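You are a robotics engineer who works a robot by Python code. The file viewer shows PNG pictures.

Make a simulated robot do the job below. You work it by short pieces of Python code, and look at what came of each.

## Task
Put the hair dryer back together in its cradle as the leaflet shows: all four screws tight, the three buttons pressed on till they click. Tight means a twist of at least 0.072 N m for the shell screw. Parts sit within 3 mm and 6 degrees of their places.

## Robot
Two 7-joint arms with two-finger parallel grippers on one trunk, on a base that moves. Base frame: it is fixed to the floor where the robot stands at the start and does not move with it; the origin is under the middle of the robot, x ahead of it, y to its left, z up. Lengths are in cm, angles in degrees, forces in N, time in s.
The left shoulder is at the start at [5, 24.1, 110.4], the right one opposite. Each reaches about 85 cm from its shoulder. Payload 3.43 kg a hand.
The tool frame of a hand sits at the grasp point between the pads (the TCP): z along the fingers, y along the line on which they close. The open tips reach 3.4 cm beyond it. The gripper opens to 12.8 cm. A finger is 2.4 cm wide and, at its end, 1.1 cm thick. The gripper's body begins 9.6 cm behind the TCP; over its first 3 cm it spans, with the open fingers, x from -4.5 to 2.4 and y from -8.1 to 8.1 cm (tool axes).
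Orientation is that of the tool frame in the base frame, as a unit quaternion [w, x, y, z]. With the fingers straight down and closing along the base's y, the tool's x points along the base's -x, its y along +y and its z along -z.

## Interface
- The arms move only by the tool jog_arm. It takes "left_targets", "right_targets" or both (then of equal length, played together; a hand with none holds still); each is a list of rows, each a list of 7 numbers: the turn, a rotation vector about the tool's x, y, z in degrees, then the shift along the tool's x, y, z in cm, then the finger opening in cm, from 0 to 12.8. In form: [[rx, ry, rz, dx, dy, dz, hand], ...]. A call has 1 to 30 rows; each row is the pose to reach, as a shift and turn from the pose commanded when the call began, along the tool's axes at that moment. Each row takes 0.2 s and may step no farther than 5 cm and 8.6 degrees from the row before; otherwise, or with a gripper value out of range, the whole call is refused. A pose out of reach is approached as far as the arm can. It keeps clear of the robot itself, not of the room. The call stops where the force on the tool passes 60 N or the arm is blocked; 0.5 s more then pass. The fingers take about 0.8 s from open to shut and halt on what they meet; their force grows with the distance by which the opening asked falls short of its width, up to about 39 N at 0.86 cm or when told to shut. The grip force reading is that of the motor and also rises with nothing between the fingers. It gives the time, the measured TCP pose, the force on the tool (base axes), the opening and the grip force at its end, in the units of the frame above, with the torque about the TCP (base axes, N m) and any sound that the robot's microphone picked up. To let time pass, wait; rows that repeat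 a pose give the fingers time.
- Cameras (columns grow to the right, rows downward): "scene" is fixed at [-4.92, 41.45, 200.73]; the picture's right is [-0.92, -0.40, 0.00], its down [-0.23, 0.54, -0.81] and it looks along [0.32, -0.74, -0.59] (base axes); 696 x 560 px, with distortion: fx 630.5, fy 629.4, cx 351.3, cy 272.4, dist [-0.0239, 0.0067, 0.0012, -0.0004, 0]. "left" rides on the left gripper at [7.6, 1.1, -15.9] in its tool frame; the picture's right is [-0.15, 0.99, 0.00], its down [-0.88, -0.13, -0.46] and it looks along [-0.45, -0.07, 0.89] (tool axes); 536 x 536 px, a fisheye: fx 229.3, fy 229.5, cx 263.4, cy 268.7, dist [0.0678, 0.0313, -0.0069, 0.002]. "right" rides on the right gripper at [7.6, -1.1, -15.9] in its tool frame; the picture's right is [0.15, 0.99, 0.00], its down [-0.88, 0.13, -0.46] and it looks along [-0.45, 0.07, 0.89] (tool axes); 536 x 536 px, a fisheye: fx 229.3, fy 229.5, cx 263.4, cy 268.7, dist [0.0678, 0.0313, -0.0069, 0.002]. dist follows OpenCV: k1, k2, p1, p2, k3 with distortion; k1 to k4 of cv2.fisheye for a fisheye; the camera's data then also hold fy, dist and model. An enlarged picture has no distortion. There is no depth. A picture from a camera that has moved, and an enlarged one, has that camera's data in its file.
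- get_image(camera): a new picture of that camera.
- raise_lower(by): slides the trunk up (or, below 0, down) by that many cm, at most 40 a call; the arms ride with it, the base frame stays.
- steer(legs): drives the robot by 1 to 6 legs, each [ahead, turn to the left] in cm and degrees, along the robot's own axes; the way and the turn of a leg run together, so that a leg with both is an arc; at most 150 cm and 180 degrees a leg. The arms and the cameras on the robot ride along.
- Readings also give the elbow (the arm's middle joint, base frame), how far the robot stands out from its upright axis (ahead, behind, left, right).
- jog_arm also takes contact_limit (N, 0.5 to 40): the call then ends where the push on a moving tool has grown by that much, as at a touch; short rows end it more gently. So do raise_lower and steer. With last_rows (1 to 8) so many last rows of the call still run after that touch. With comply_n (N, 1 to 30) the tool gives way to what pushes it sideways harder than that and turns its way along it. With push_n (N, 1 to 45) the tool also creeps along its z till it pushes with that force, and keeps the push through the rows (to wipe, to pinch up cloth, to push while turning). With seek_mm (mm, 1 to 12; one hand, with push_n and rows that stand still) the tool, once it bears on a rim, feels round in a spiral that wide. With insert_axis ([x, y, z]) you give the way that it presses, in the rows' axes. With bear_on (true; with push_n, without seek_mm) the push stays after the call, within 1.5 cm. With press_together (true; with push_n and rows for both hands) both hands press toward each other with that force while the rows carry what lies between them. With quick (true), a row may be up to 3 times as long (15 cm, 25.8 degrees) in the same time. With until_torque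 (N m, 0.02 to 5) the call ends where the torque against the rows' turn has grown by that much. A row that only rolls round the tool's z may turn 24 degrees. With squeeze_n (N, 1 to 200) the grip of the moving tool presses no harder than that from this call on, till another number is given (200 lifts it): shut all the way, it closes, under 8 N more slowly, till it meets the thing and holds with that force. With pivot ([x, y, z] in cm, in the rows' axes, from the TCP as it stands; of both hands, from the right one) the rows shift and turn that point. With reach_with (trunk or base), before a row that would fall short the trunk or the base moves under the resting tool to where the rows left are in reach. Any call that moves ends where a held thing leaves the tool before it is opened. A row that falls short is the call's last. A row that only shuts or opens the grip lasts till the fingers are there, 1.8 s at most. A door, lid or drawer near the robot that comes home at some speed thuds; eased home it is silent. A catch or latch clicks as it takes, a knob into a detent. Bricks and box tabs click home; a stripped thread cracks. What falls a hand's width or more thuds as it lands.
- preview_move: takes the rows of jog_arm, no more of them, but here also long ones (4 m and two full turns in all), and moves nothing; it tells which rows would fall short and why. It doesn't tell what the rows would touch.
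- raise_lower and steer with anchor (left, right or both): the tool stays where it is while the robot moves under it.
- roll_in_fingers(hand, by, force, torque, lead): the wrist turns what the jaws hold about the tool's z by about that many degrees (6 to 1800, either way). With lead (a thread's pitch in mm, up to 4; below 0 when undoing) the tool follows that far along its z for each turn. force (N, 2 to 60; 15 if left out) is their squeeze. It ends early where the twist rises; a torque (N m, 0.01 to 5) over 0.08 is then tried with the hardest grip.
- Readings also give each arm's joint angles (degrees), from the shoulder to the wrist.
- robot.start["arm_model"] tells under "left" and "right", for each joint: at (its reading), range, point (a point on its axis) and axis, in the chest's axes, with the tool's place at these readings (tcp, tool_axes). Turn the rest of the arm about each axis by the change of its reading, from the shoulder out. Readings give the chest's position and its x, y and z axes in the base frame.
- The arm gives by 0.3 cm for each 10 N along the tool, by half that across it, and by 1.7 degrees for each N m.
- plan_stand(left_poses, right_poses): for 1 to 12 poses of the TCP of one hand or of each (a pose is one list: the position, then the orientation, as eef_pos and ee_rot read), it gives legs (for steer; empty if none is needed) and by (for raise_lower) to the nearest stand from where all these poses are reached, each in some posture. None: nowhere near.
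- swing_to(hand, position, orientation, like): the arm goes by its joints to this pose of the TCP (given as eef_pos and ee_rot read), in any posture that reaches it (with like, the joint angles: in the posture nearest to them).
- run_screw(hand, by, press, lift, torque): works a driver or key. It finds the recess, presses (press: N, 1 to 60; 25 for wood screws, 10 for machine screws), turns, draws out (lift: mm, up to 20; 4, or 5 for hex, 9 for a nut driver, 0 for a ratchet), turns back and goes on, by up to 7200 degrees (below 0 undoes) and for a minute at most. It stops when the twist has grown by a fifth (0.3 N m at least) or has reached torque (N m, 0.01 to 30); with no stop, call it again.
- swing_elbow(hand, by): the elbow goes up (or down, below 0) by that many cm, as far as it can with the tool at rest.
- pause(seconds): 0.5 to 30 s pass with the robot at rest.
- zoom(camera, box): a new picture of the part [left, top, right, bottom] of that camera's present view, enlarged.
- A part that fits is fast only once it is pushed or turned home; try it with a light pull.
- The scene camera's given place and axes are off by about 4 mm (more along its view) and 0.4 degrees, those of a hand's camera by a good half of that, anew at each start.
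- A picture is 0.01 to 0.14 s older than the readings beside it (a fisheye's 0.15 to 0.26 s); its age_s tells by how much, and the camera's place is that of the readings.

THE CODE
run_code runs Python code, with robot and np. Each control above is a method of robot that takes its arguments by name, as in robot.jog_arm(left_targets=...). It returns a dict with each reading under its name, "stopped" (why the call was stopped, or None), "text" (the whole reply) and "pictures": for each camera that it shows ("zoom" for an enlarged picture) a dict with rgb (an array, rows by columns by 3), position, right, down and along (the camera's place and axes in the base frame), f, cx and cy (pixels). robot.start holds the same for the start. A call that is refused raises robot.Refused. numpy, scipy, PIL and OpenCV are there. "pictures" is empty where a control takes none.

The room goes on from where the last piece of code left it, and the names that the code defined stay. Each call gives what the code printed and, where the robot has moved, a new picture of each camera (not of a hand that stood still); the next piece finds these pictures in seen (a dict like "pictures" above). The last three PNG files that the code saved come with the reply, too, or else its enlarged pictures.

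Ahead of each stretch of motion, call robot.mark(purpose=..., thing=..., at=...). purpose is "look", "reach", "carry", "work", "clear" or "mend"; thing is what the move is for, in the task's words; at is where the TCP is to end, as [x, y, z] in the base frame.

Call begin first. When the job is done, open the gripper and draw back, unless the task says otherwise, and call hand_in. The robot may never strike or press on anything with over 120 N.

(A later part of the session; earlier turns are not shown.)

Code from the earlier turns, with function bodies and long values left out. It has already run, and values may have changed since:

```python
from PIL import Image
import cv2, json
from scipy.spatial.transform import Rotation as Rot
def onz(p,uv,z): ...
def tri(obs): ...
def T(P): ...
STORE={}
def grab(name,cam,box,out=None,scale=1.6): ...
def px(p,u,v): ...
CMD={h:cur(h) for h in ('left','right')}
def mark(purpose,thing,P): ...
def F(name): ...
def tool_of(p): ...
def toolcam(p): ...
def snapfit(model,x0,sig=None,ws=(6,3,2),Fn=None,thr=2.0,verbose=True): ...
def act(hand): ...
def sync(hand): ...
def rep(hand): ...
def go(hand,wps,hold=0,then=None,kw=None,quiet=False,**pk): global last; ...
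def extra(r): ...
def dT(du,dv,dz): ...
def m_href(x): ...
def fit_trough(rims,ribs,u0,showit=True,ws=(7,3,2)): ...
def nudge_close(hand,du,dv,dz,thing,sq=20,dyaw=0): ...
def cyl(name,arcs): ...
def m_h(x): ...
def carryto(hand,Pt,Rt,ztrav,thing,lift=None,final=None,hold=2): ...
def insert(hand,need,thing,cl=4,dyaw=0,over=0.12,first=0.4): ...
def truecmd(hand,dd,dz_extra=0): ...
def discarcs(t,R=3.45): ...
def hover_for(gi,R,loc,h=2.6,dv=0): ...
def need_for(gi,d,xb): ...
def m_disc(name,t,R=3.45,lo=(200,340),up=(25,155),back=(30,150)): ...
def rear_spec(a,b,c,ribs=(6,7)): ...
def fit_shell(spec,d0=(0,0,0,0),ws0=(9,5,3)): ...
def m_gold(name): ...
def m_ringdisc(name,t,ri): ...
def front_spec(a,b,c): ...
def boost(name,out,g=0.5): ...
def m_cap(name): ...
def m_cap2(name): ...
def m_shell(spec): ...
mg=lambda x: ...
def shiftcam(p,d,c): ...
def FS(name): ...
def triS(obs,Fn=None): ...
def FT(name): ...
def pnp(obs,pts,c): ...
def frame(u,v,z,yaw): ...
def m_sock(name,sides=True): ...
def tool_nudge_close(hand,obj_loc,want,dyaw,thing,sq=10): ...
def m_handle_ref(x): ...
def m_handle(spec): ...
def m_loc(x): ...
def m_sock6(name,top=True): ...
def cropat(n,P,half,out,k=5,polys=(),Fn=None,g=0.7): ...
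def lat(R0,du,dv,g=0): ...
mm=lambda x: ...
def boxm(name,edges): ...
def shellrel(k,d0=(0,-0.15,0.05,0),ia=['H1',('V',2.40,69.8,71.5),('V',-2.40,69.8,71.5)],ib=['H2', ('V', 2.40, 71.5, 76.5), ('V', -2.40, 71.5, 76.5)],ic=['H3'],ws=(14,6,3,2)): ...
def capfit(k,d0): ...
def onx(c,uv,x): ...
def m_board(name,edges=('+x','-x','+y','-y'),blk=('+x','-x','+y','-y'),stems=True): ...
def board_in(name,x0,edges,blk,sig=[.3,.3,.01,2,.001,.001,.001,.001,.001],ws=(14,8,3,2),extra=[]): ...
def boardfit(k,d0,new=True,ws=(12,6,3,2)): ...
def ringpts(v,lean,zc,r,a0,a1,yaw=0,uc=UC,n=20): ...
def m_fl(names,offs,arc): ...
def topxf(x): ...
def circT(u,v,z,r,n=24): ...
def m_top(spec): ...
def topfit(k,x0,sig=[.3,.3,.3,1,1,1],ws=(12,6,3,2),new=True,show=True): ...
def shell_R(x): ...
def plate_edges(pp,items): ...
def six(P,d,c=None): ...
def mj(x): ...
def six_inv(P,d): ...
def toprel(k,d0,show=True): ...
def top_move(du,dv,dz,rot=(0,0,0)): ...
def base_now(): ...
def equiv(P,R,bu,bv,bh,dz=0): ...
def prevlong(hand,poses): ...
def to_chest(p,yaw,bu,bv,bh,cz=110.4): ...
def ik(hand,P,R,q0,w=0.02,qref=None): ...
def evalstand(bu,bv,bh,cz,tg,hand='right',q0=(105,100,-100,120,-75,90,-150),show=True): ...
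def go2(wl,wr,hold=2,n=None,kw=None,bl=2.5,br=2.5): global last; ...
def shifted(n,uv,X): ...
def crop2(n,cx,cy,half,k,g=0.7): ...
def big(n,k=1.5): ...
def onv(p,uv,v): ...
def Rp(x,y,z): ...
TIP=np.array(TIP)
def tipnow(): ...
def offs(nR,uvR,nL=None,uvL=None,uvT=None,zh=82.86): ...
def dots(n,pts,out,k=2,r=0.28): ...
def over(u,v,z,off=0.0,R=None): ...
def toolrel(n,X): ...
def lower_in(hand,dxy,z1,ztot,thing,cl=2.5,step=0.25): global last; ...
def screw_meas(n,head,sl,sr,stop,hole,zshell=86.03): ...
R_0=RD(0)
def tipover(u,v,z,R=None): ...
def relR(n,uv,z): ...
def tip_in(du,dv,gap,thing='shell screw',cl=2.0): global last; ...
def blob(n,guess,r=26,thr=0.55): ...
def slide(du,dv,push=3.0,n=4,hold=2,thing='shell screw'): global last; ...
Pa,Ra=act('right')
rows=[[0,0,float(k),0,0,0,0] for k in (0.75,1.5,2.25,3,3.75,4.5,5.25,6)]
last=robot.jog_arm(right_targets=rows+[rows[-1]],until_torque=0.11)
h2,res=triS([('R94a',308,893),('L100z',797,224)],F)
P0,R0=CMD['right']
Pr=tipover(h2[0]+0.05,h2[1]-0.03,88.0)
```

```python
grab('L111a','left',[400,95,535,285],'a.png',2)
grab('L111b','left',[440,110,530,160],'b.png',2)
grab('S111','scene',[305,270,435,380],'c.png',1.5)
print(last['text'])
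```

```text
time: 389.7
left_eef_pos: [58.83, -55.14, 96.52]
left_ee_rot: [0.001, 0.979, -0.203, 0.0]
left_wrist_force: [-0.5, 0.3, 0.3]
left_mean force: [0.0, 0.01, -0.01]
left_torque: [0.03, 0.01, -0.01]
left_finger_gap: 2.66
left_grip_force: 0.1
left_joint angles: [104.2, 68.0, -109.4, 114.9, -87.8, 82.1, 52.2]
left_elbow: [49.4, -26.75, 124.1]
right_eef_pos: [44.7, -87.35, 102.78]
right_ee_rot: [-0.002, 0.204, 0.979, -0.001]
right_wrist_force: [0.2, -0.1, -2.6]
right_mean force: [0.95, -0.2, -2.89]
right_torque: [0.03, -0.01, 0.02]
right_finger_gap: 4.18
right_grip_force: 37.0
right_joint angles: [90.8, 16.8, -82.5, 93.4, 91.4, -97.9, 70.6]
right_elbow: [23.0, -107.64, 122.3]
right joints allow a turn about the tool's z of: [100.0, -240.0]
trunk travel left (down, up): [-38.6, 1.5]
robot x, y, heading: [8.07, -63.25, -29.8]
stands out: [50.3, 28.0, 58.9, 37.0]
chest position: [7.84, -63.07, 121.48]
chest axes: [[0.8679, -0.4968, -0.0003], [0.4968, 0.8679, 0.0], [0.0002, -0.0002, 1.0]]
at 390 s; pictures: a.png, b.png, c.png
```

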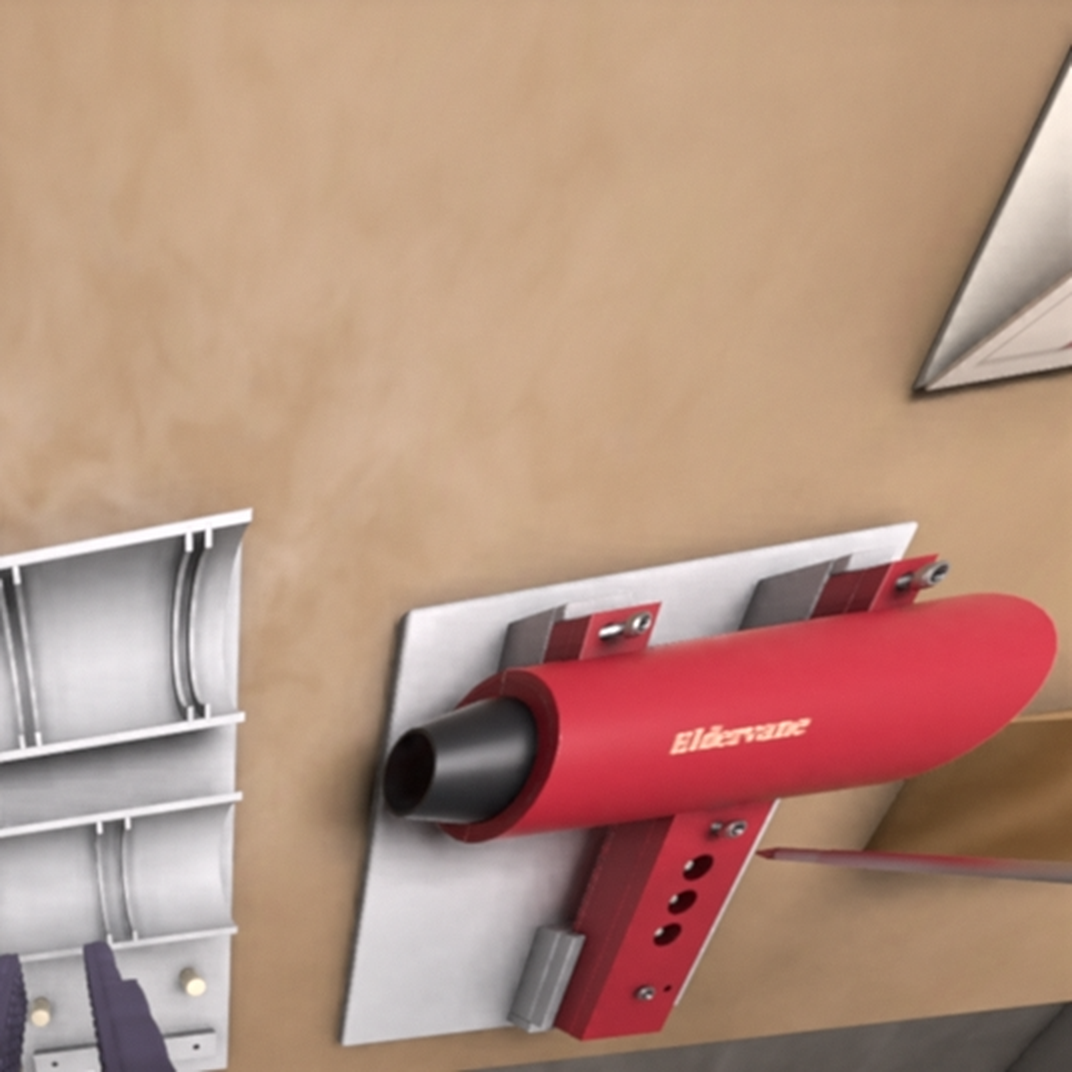

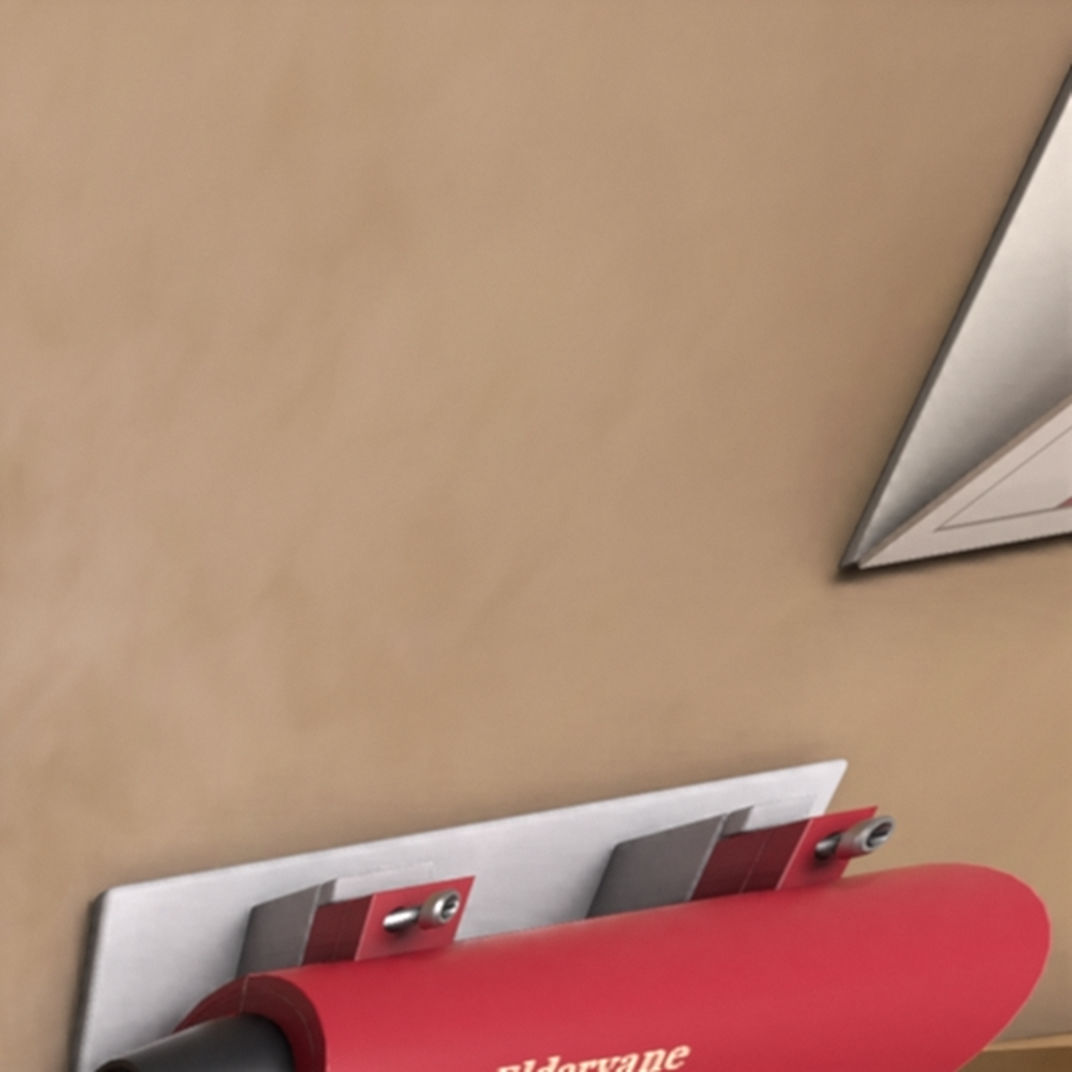

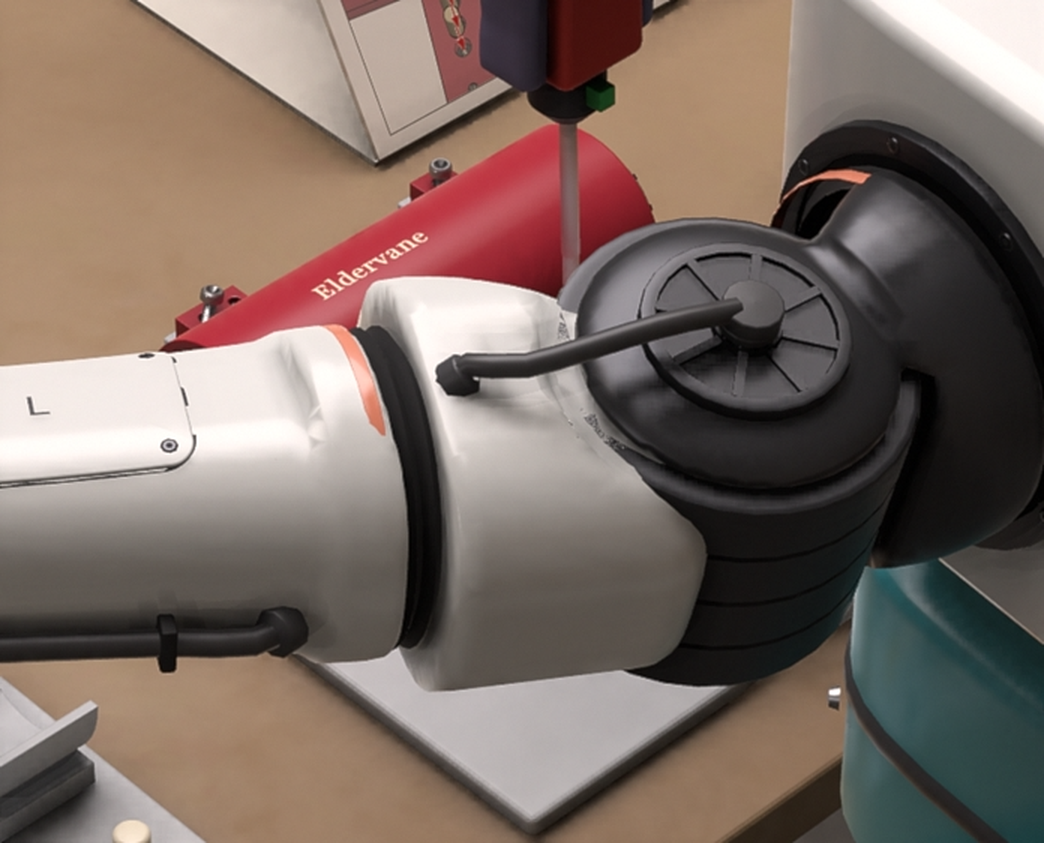

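```python
grab('L111z','left',[420,190,520,310],'a.png',2)
a=STORE['L100z']['rgb'].astype(np.float32).mean(2); b=STORE['L111z']['rgb'].astype(np.float32).mean(2)
def shift(box):
    x0,y0,x1,y1=[v//2 for v in box]; t=a[y0:y1,x0:x1]; r=cv2.matchTemplate(b[y0-12:y1+12,x0-12:x1+12],t,cv2.TM_CCOEFF_NORMED); j,i=np.unravel_index(r.argmax(),r.shape)
    f=lambda m,c,p:(m-p)/(2*(m-2*c+p))
    return np.round([2*(i-12+f(r[j,i-1],r[j,i],r[j,i+1])),2*(j-12+f(r[j-1,i],r[j,i],r[j+1,i])),r.max()],2)
print('cradle',shift((200,430,340,720)),'B holes',shift((570,260,730,500)),'barrel end',shift((30,130,260,260)),'handle end',shift((370,690,620,750)))
grab('L111d','left',[470,150,535,260],'b.png',2)
grab('R111o','right',[165,120,385,340],'c.png',2)
```

```text
cradle [-3.51  2.66  0.98] B holes [-4.04  4.38  0.98] barrel end [-0.55  2.67  0.99] handle end [-4.24  3.99  0.98]
at 390 s; pictures: a.png, b.png, c.png
```

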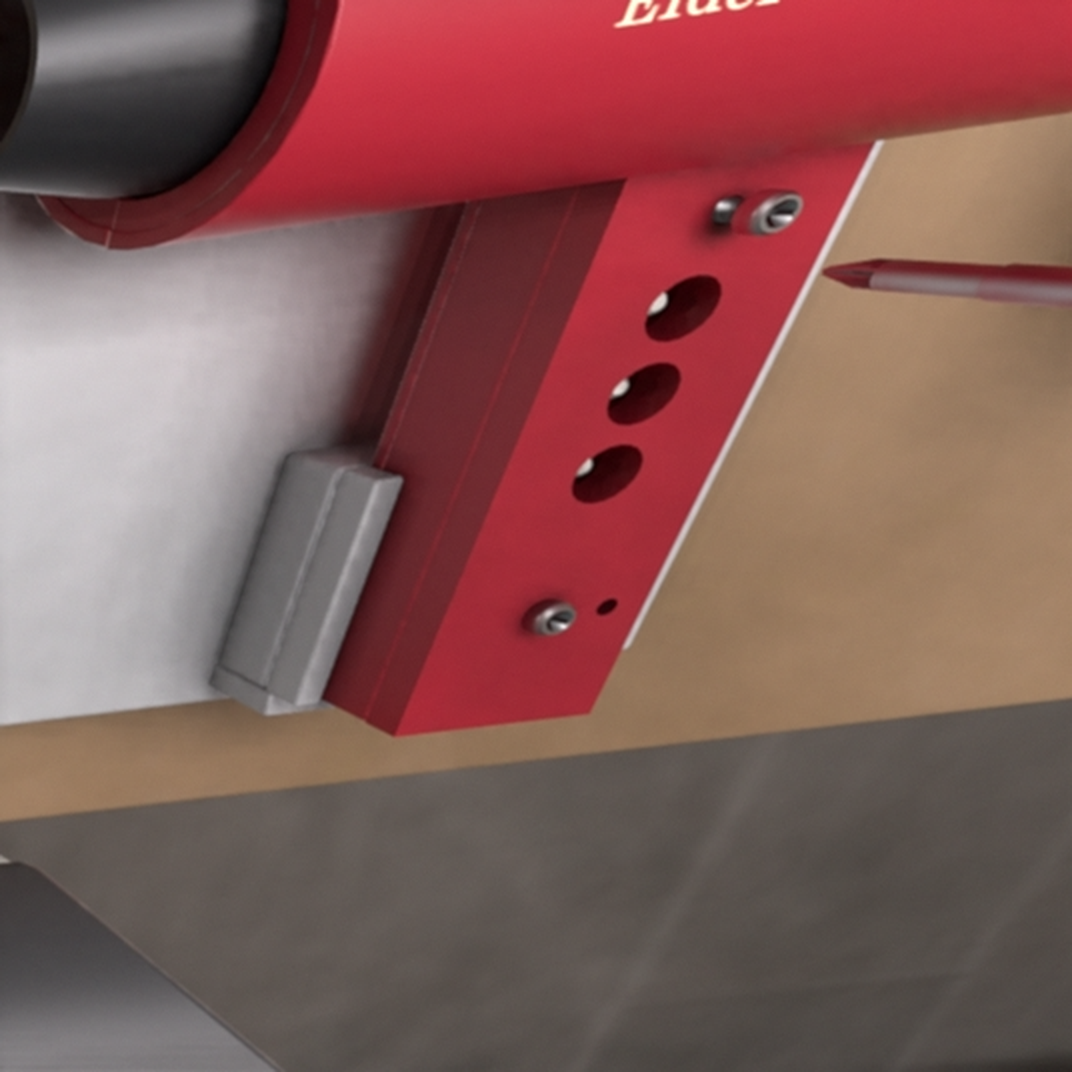

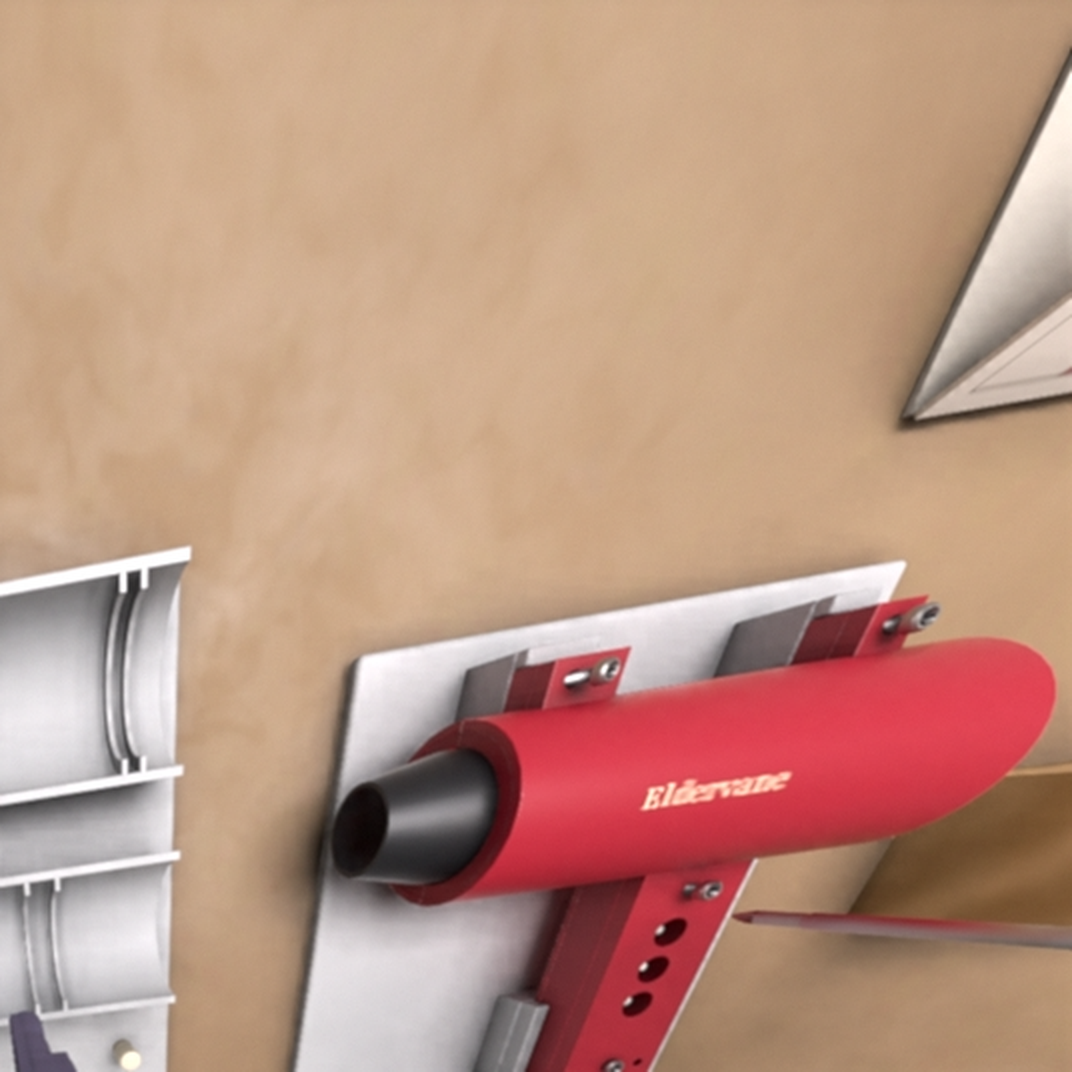

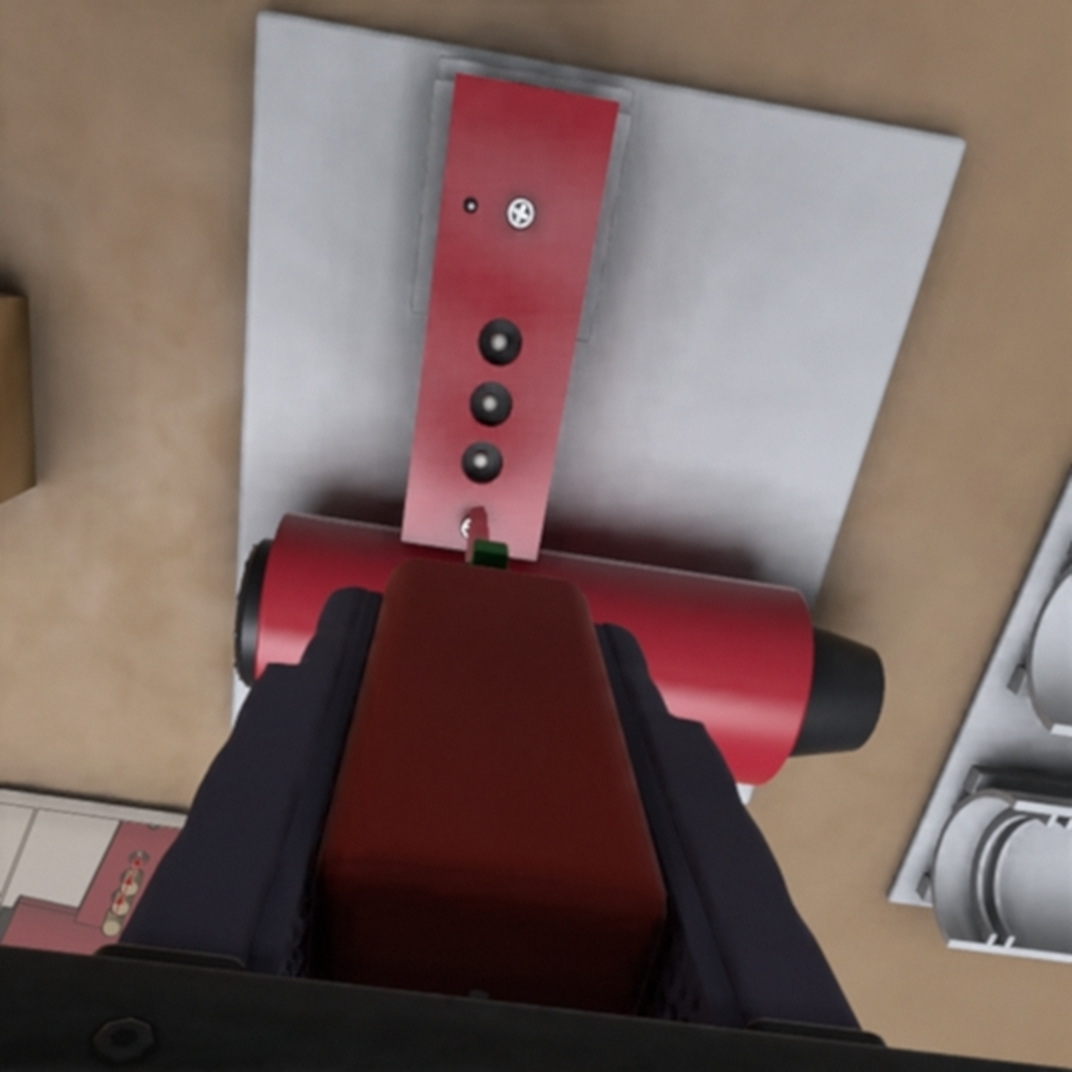

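```python
a=STORE['R100t']['rgb'].astype(np.float32); b=STORE['R110t']['rgb'].astype(np.float32)
# features old -> new (scale-2 px), with their depth along the tool z
def tl(n,uv,z): return onz(toolcam(STORE[n]),px(STORE[n],*uv),z)
for nm,o,nw,z in (('shoulder',(480,452),(493,373),14.05),('holder step',(480,497),(493,422),12.2),('bar',(534,543),(543,502),6.2),('body',(534,640),(541,611),5.0)):
    print(nm,(tl('R110t',nw,z)-tl('R100t',o,z)).round(3))
Xo=tri([(F('R100t'),px(STORE['R100t'],481,466)),(F('L100y'),px(STORE['L100y'],610,607))])[0]
Xn=tri([(F('R110t'),px(STORE['R110t'],494,388)),(F('L110y'),px(STORE['L110y'],563,650))])[0]
print('tip old',toolrel('R100t',Xo),'new',toolrel('R110t',Xn))
print('head',triS([('R110t',470,457),('L110y',486,531)],F),'tip',T(Xn))
m=m_top({'R110t':['B1'],'R110a':['B1','B2','B3']})
c=T(onz(F('R110t'),px(STORE['R110t'],507,200),85.93)); print('B1',c)
x=snapfit(m,[c[0]+2.062,c[1],85.93,0,0,0],sig=[1,1,0.1,0.5,0.01,0.01],ws=(8,4,2))
Image.fromarray(np.hstack([crop2('R110t',485,430,60,7),crop2('R100t',485,480,60,7)])).save('a.png')
```

```text
shoulder [ 0.654  0.007 -0.   ]
holder step [ 0.59   0.011 -0.   ]
bar [ 0.258  0.014 -0.   ]
body [0.178 0.013 0.   ]
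tip old [-0.159  0.031 14.966] new [ 0.604  0.024 14.619]
head (array([ 75.964, -62.287,  86.91 ]), array([0.04, 0.04])) tip [ 75.002 -62.189  88.063]
B1 [ 73.904 -62.256  85.93 ]
fit [ 76.014 -62.25   85.745   0.094  -0.     -0.   ] | per edge (n,mean,sd): 24/-0.0/0.2 24/0.2/0.2 24/0.1/0.2 24/0.2/0.1
at 390 s; pictures: a.png
```

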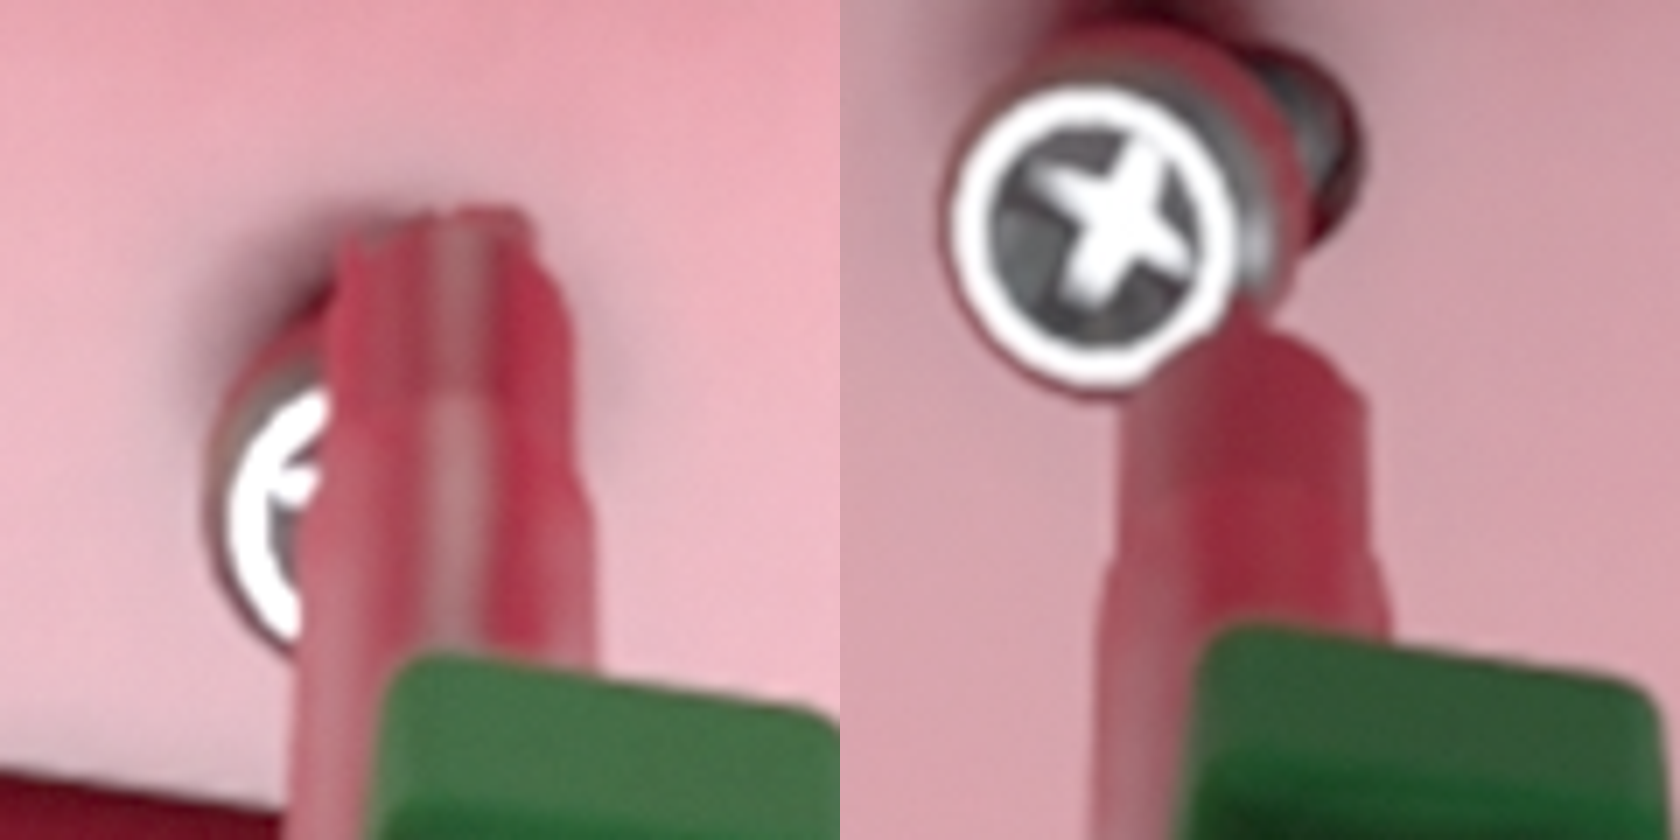

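```python
TIP_OLD=TIP.copy(); TIP=np.array([0.616,0.009,14.70]); DAX=np.array([np.sin(np.radians(3.0)),0,np.cos(np.radians(3.0))])
R_1=R_0@Rot.from_euler('y',-3.0,degrees=True).as_matrix()
def relR(n,uv,z):
    P,R=tool_of(STORE[n]); tip=P+R@TIP; d=R@DAX; ax=tip+d*((z-tip[2])/d[2])
    return T(onz(F(n),px(STORE[n],*uv),z)-ax)[:2].round(3)
P0,R0=CMD['right']; tc=P0+R0@TIP
Pr=tc+dT(0.95,-0.07,-0.35)-R_1@TIP
mark('mend','shell screw',Pr)
go('right',[(Pr,R_1,0,0.6)],hold=2)
print('tip',T(tipnow()))
grab('R112t','right',[235,190,300,255],'a.png',2)
grab('L112y','left',[480,185,520,225],'b.png',2)
```

```text
right t 390.6 stop: None | T [ 76.102 -62.404 102.374] yaw 0.06 tilt [2.69 0.01] | F [ 0.6  0.7 -2.8] M [ 0.    0.   -0.04] gap 4.18 gf 37.1 | q [90.6, 18.1, -82.9, 96.3, 88.8, -96.3, 71.8] | err [ 0.09  0.03 -0.01] read [-0.07  0.05 -0.04] chest z 121.48
   > left_mean force: [-0.54, -0.21, -0.03]
   > right_mean force: [-0.15, 0.33, -3.08]
tip [ 76.176 -62.394  87.661]
at 391 s; pictures: scene, right, a.png, b.png
```

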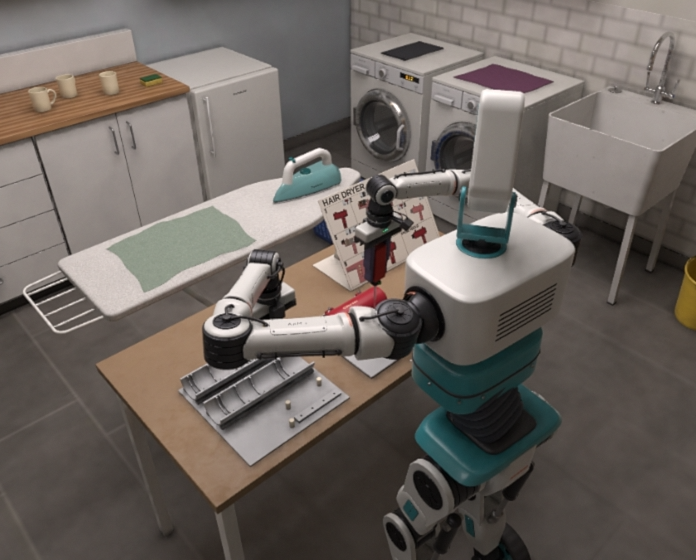

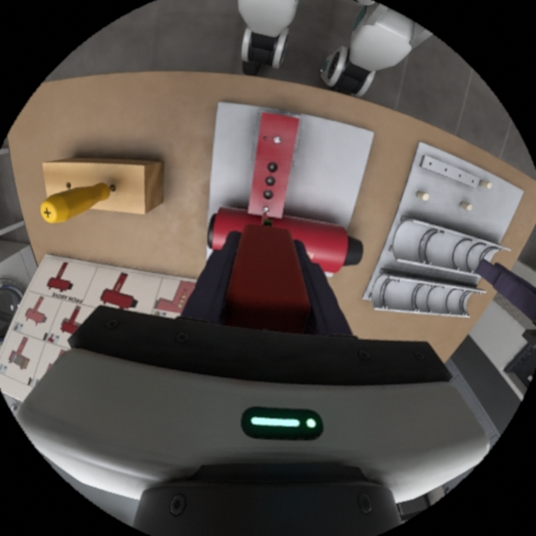

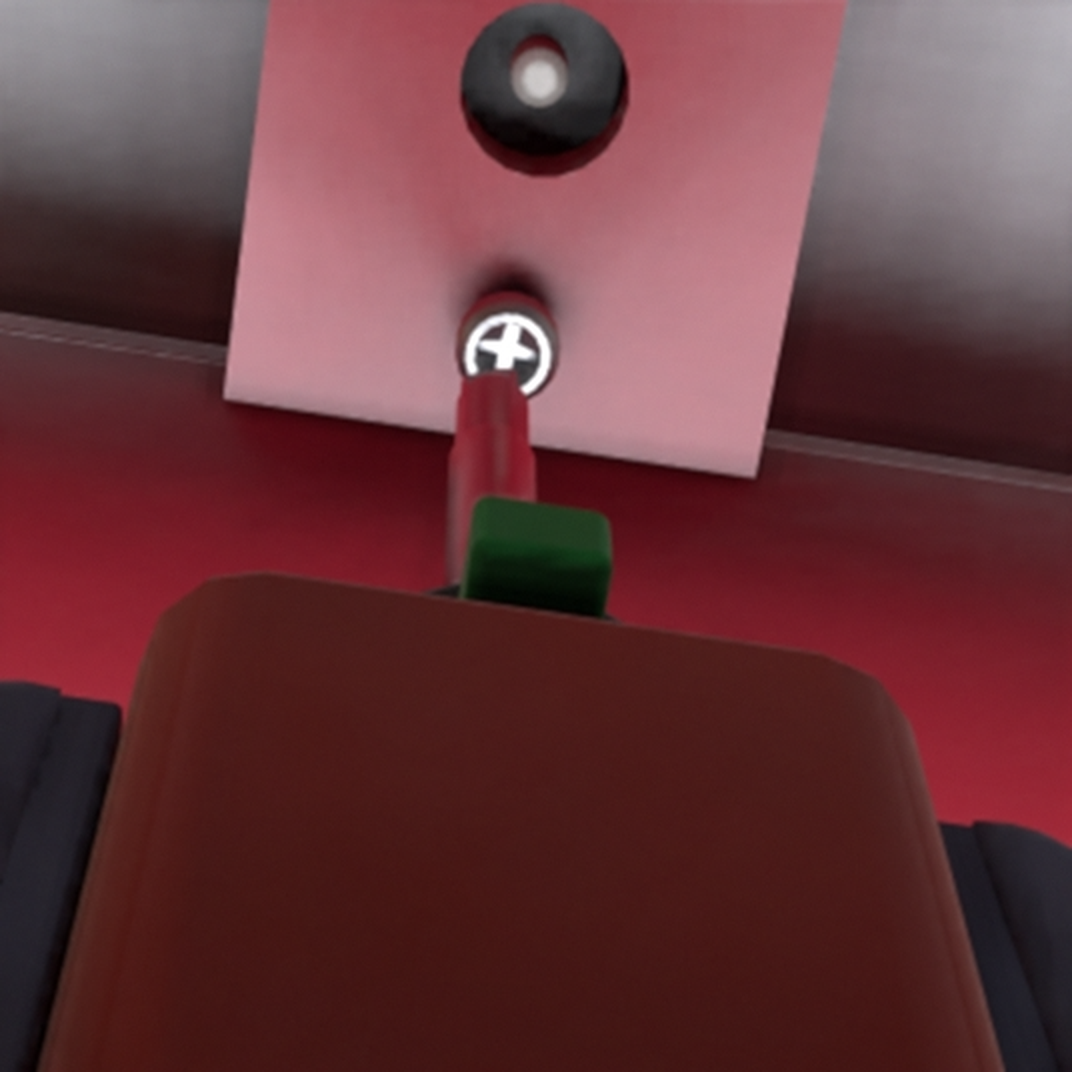

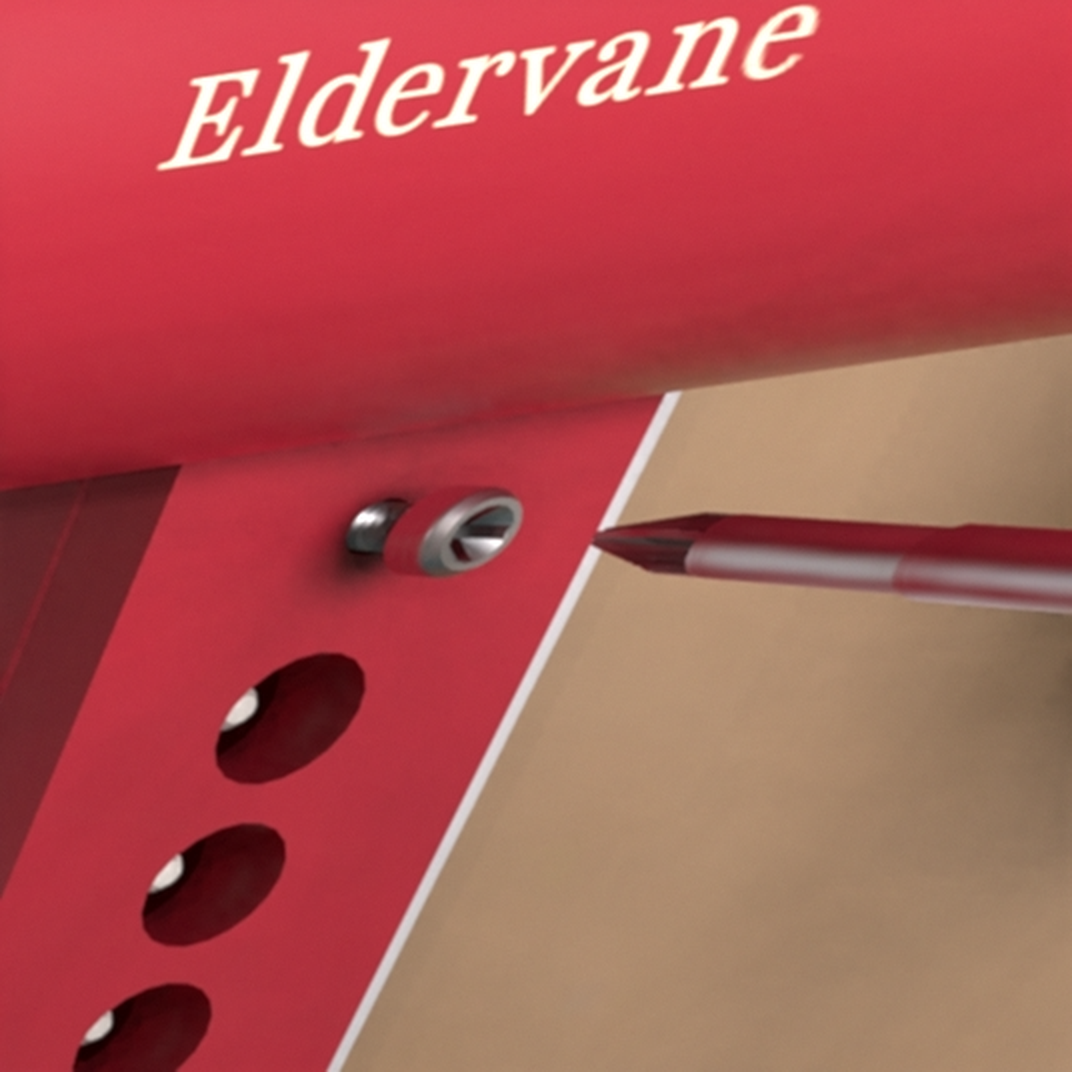

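```python
Xh,_=triS([('R112t',508,355),('L112y',484,531)],F); Xt,_=triS([('R112t',494,388),('L112y',594,541)],F); print(Xh,Xt,Xh-Xt)
gap=Xt[2]-Xh[2]; tz=tipnow()[2]
dh=relR('R112t',(508,355),tz-gap); dH=relR('R112t',(545,88),tz-gap-1.05)+[2.062,0]; print('head',dh,'hole',dH,'gap',gap)
tip_in(0.7*dh[0],0.7*dh[1],gap)
grab('R113t','right',[235,190,300,255],'a.png',2)
grab('L113y','left',[480,185,520,225],'b.png',2)
```

```text
[ 76.08  -62.263  86.971] [ 76.093 -62.355  87.811] [-0.012  0.092 -0.84 ]
head [0.016 0.113] hole [0.071 0.117] gap 0.8400962923521149
right t 392.8 stop: stopped in row 8 (right hand): the force on the tool changed by as much as was asked; the commanded pose now lies on the row's line, as far along as the tool got | T [ 76.135 -62.108 101.519] yaw 0.14 tilt [2.51 0.  ] | F [-0.7  0.6 -1.9] M [ 0.04  0.05 -0.01] gap 4.18 gf 37.1 | q [89.7, 17.9, -83.4, 96.1, 87.9, -95.6, 71.7] | err [0. 0. 0.] read [-0.26 -0.06 -0.13] chest z 121.48
   > stopped in row 8 (right hand): the force on the tool changed by as much as was asked; the commanded pose now lies on the row's line, as far along as the tool got
went [ 0.03  0.3  -0.86] tip [ 76.165 -62.1    86.806]
at 393 s; pictures: scene, right, a.png, b.png
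```

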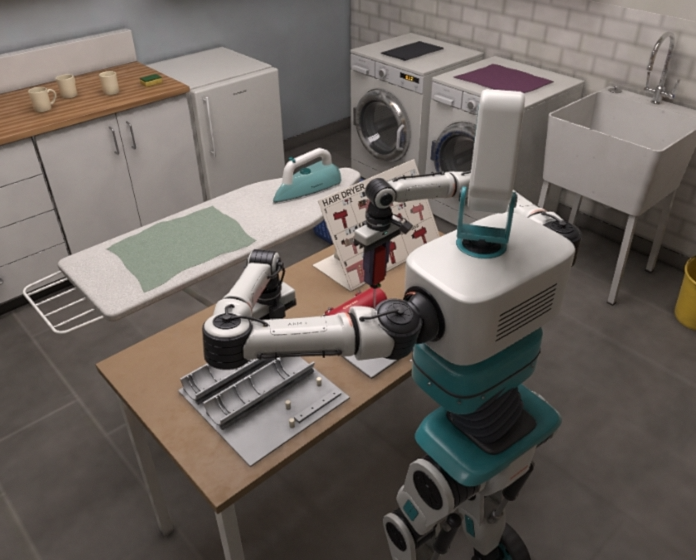

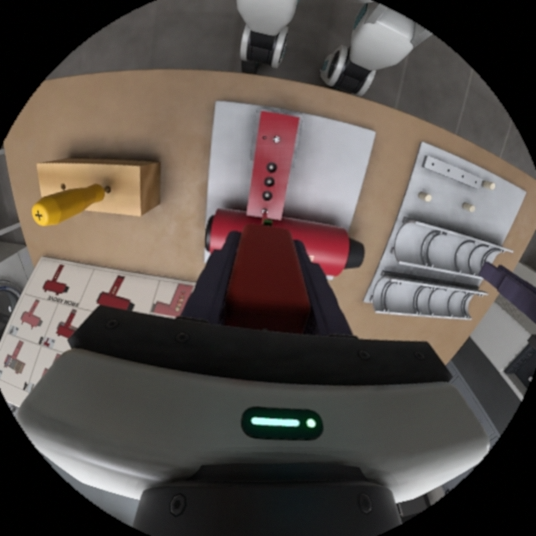

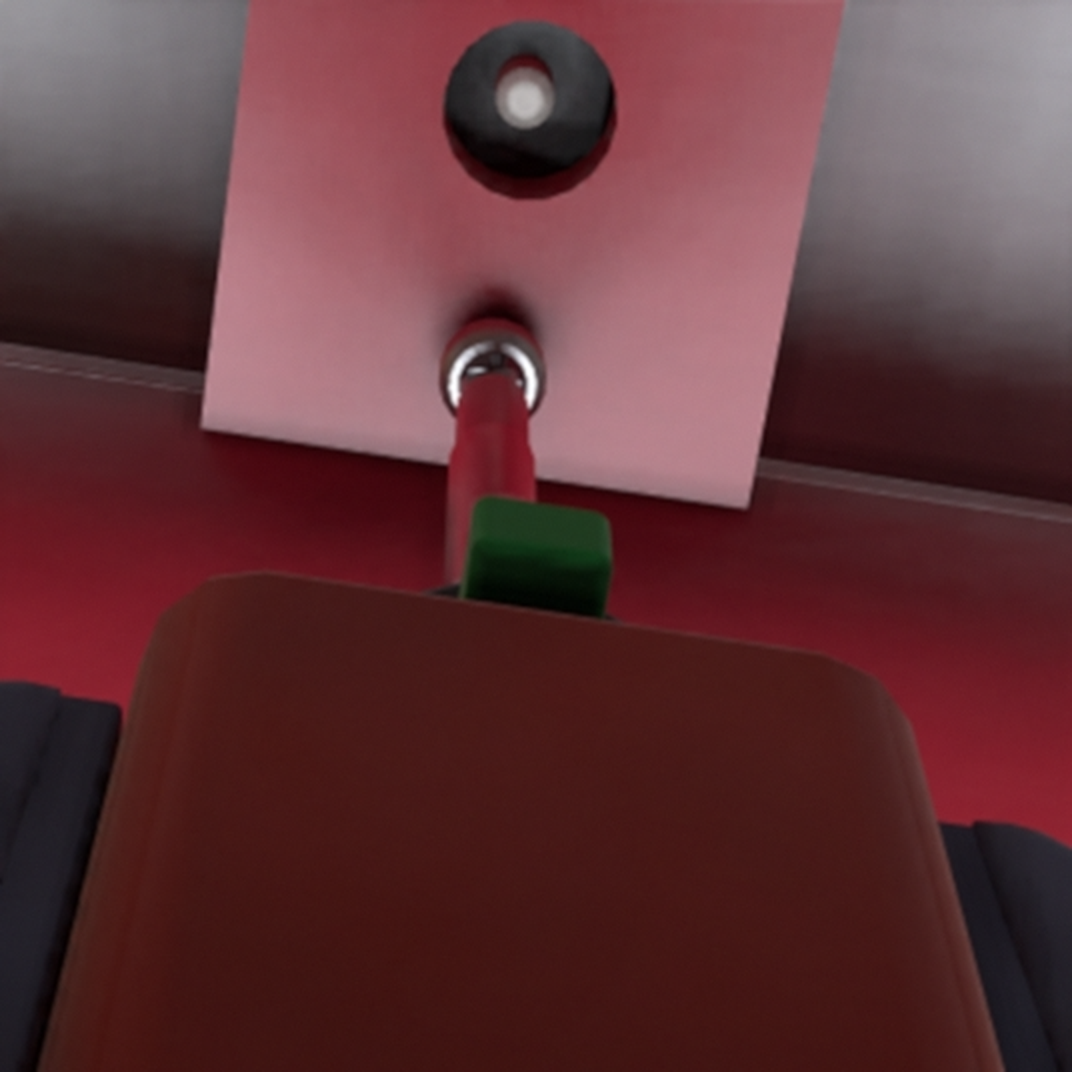

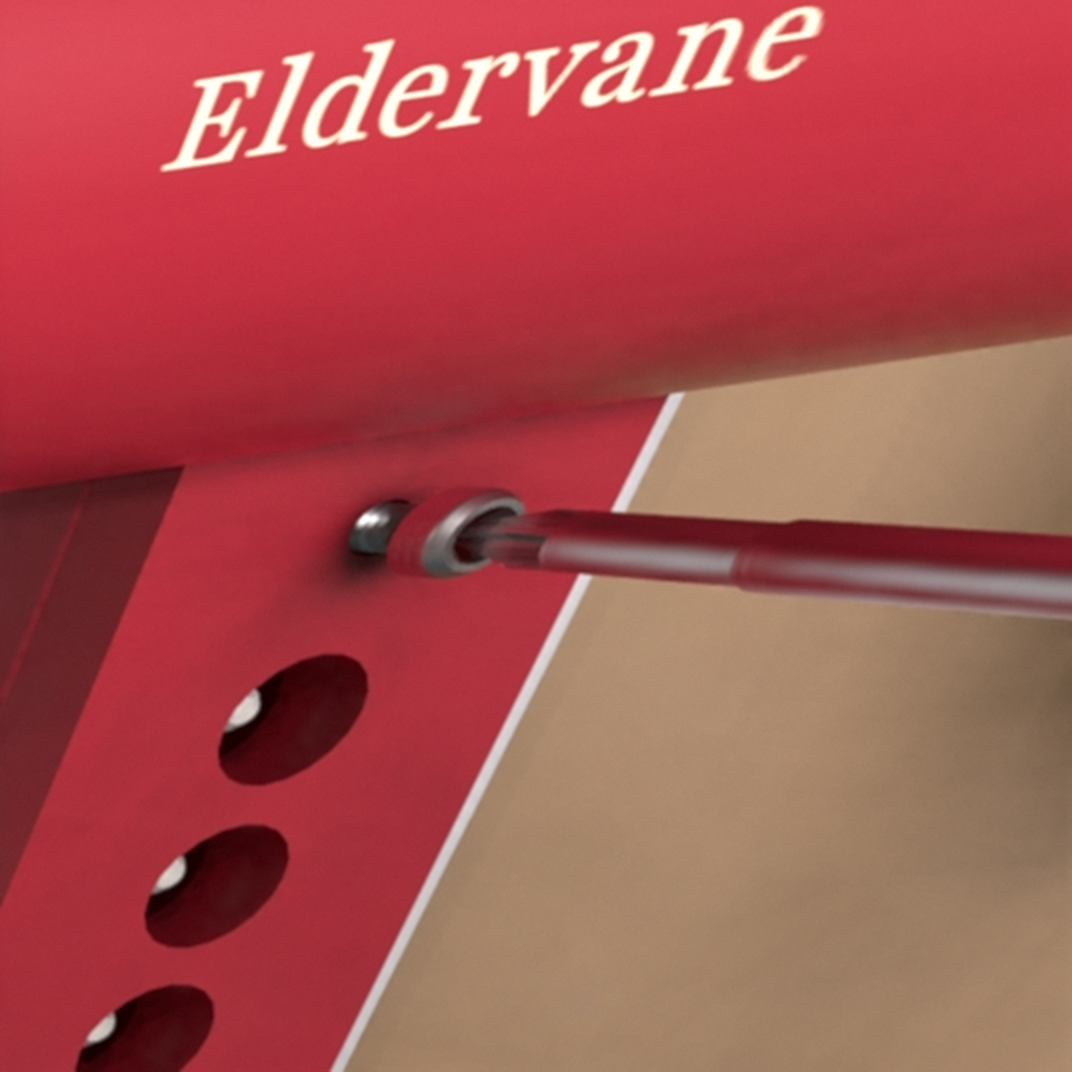

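```python
def drive(n,push=12.0,du=0.0,dv=0.0):
    global last
    Pa,Ra=act('right'); mark('work','shell screw',Pa+dT(0,0,-0.7))
    rows=[lat(Ra,du*min(1,k/4),dv*min(1,k/4)) for k in range(1,n+1)]
    last=robot.jog_arm(right_targets=rows,push_n=push); rep('right'); extra(last); CMD['right']=act('right')
    print('went',T(CMD['right'][0]-Pa).round(2),'tip',T(tipnow()))
drive(30,12.0,-0.06,0)
grab('L114y','left',[480,185,520,225],'b.png',2)
grab('L114z','left',[480,185,520,225],None,2)
Image.fromarray(np.hstack([crop2(n,450,535,65,6) for n in ('L114y','L114z')])).save('a.png')
```

```text
right t 398.9 stop: None | T [ 76.117 -62.275 100.983] yaw 0.30 tilt [2.48 0.  ] | F [-1.2  0.   9. ] M [-0.05  0.16 -0.01] gap 4.14 gf 35.0 | q [89.1, 17.8, -83.7, 95.8, 87.4, -95.2, 71.2] | err [-0.02 -0.17 -0.54] read [-0.06  0.18 -0.08] chest z 121.62
   > left_mean force: [0.06, 0.04, -0.05]
   > right_mean force: [-1.46, 0.36, 7.71]
went [-0.02 -0.17 -0.53] tip [ 76.134 -62.266  86.222]
at 400 s; pictures: scene, right, b.png, a.png
```

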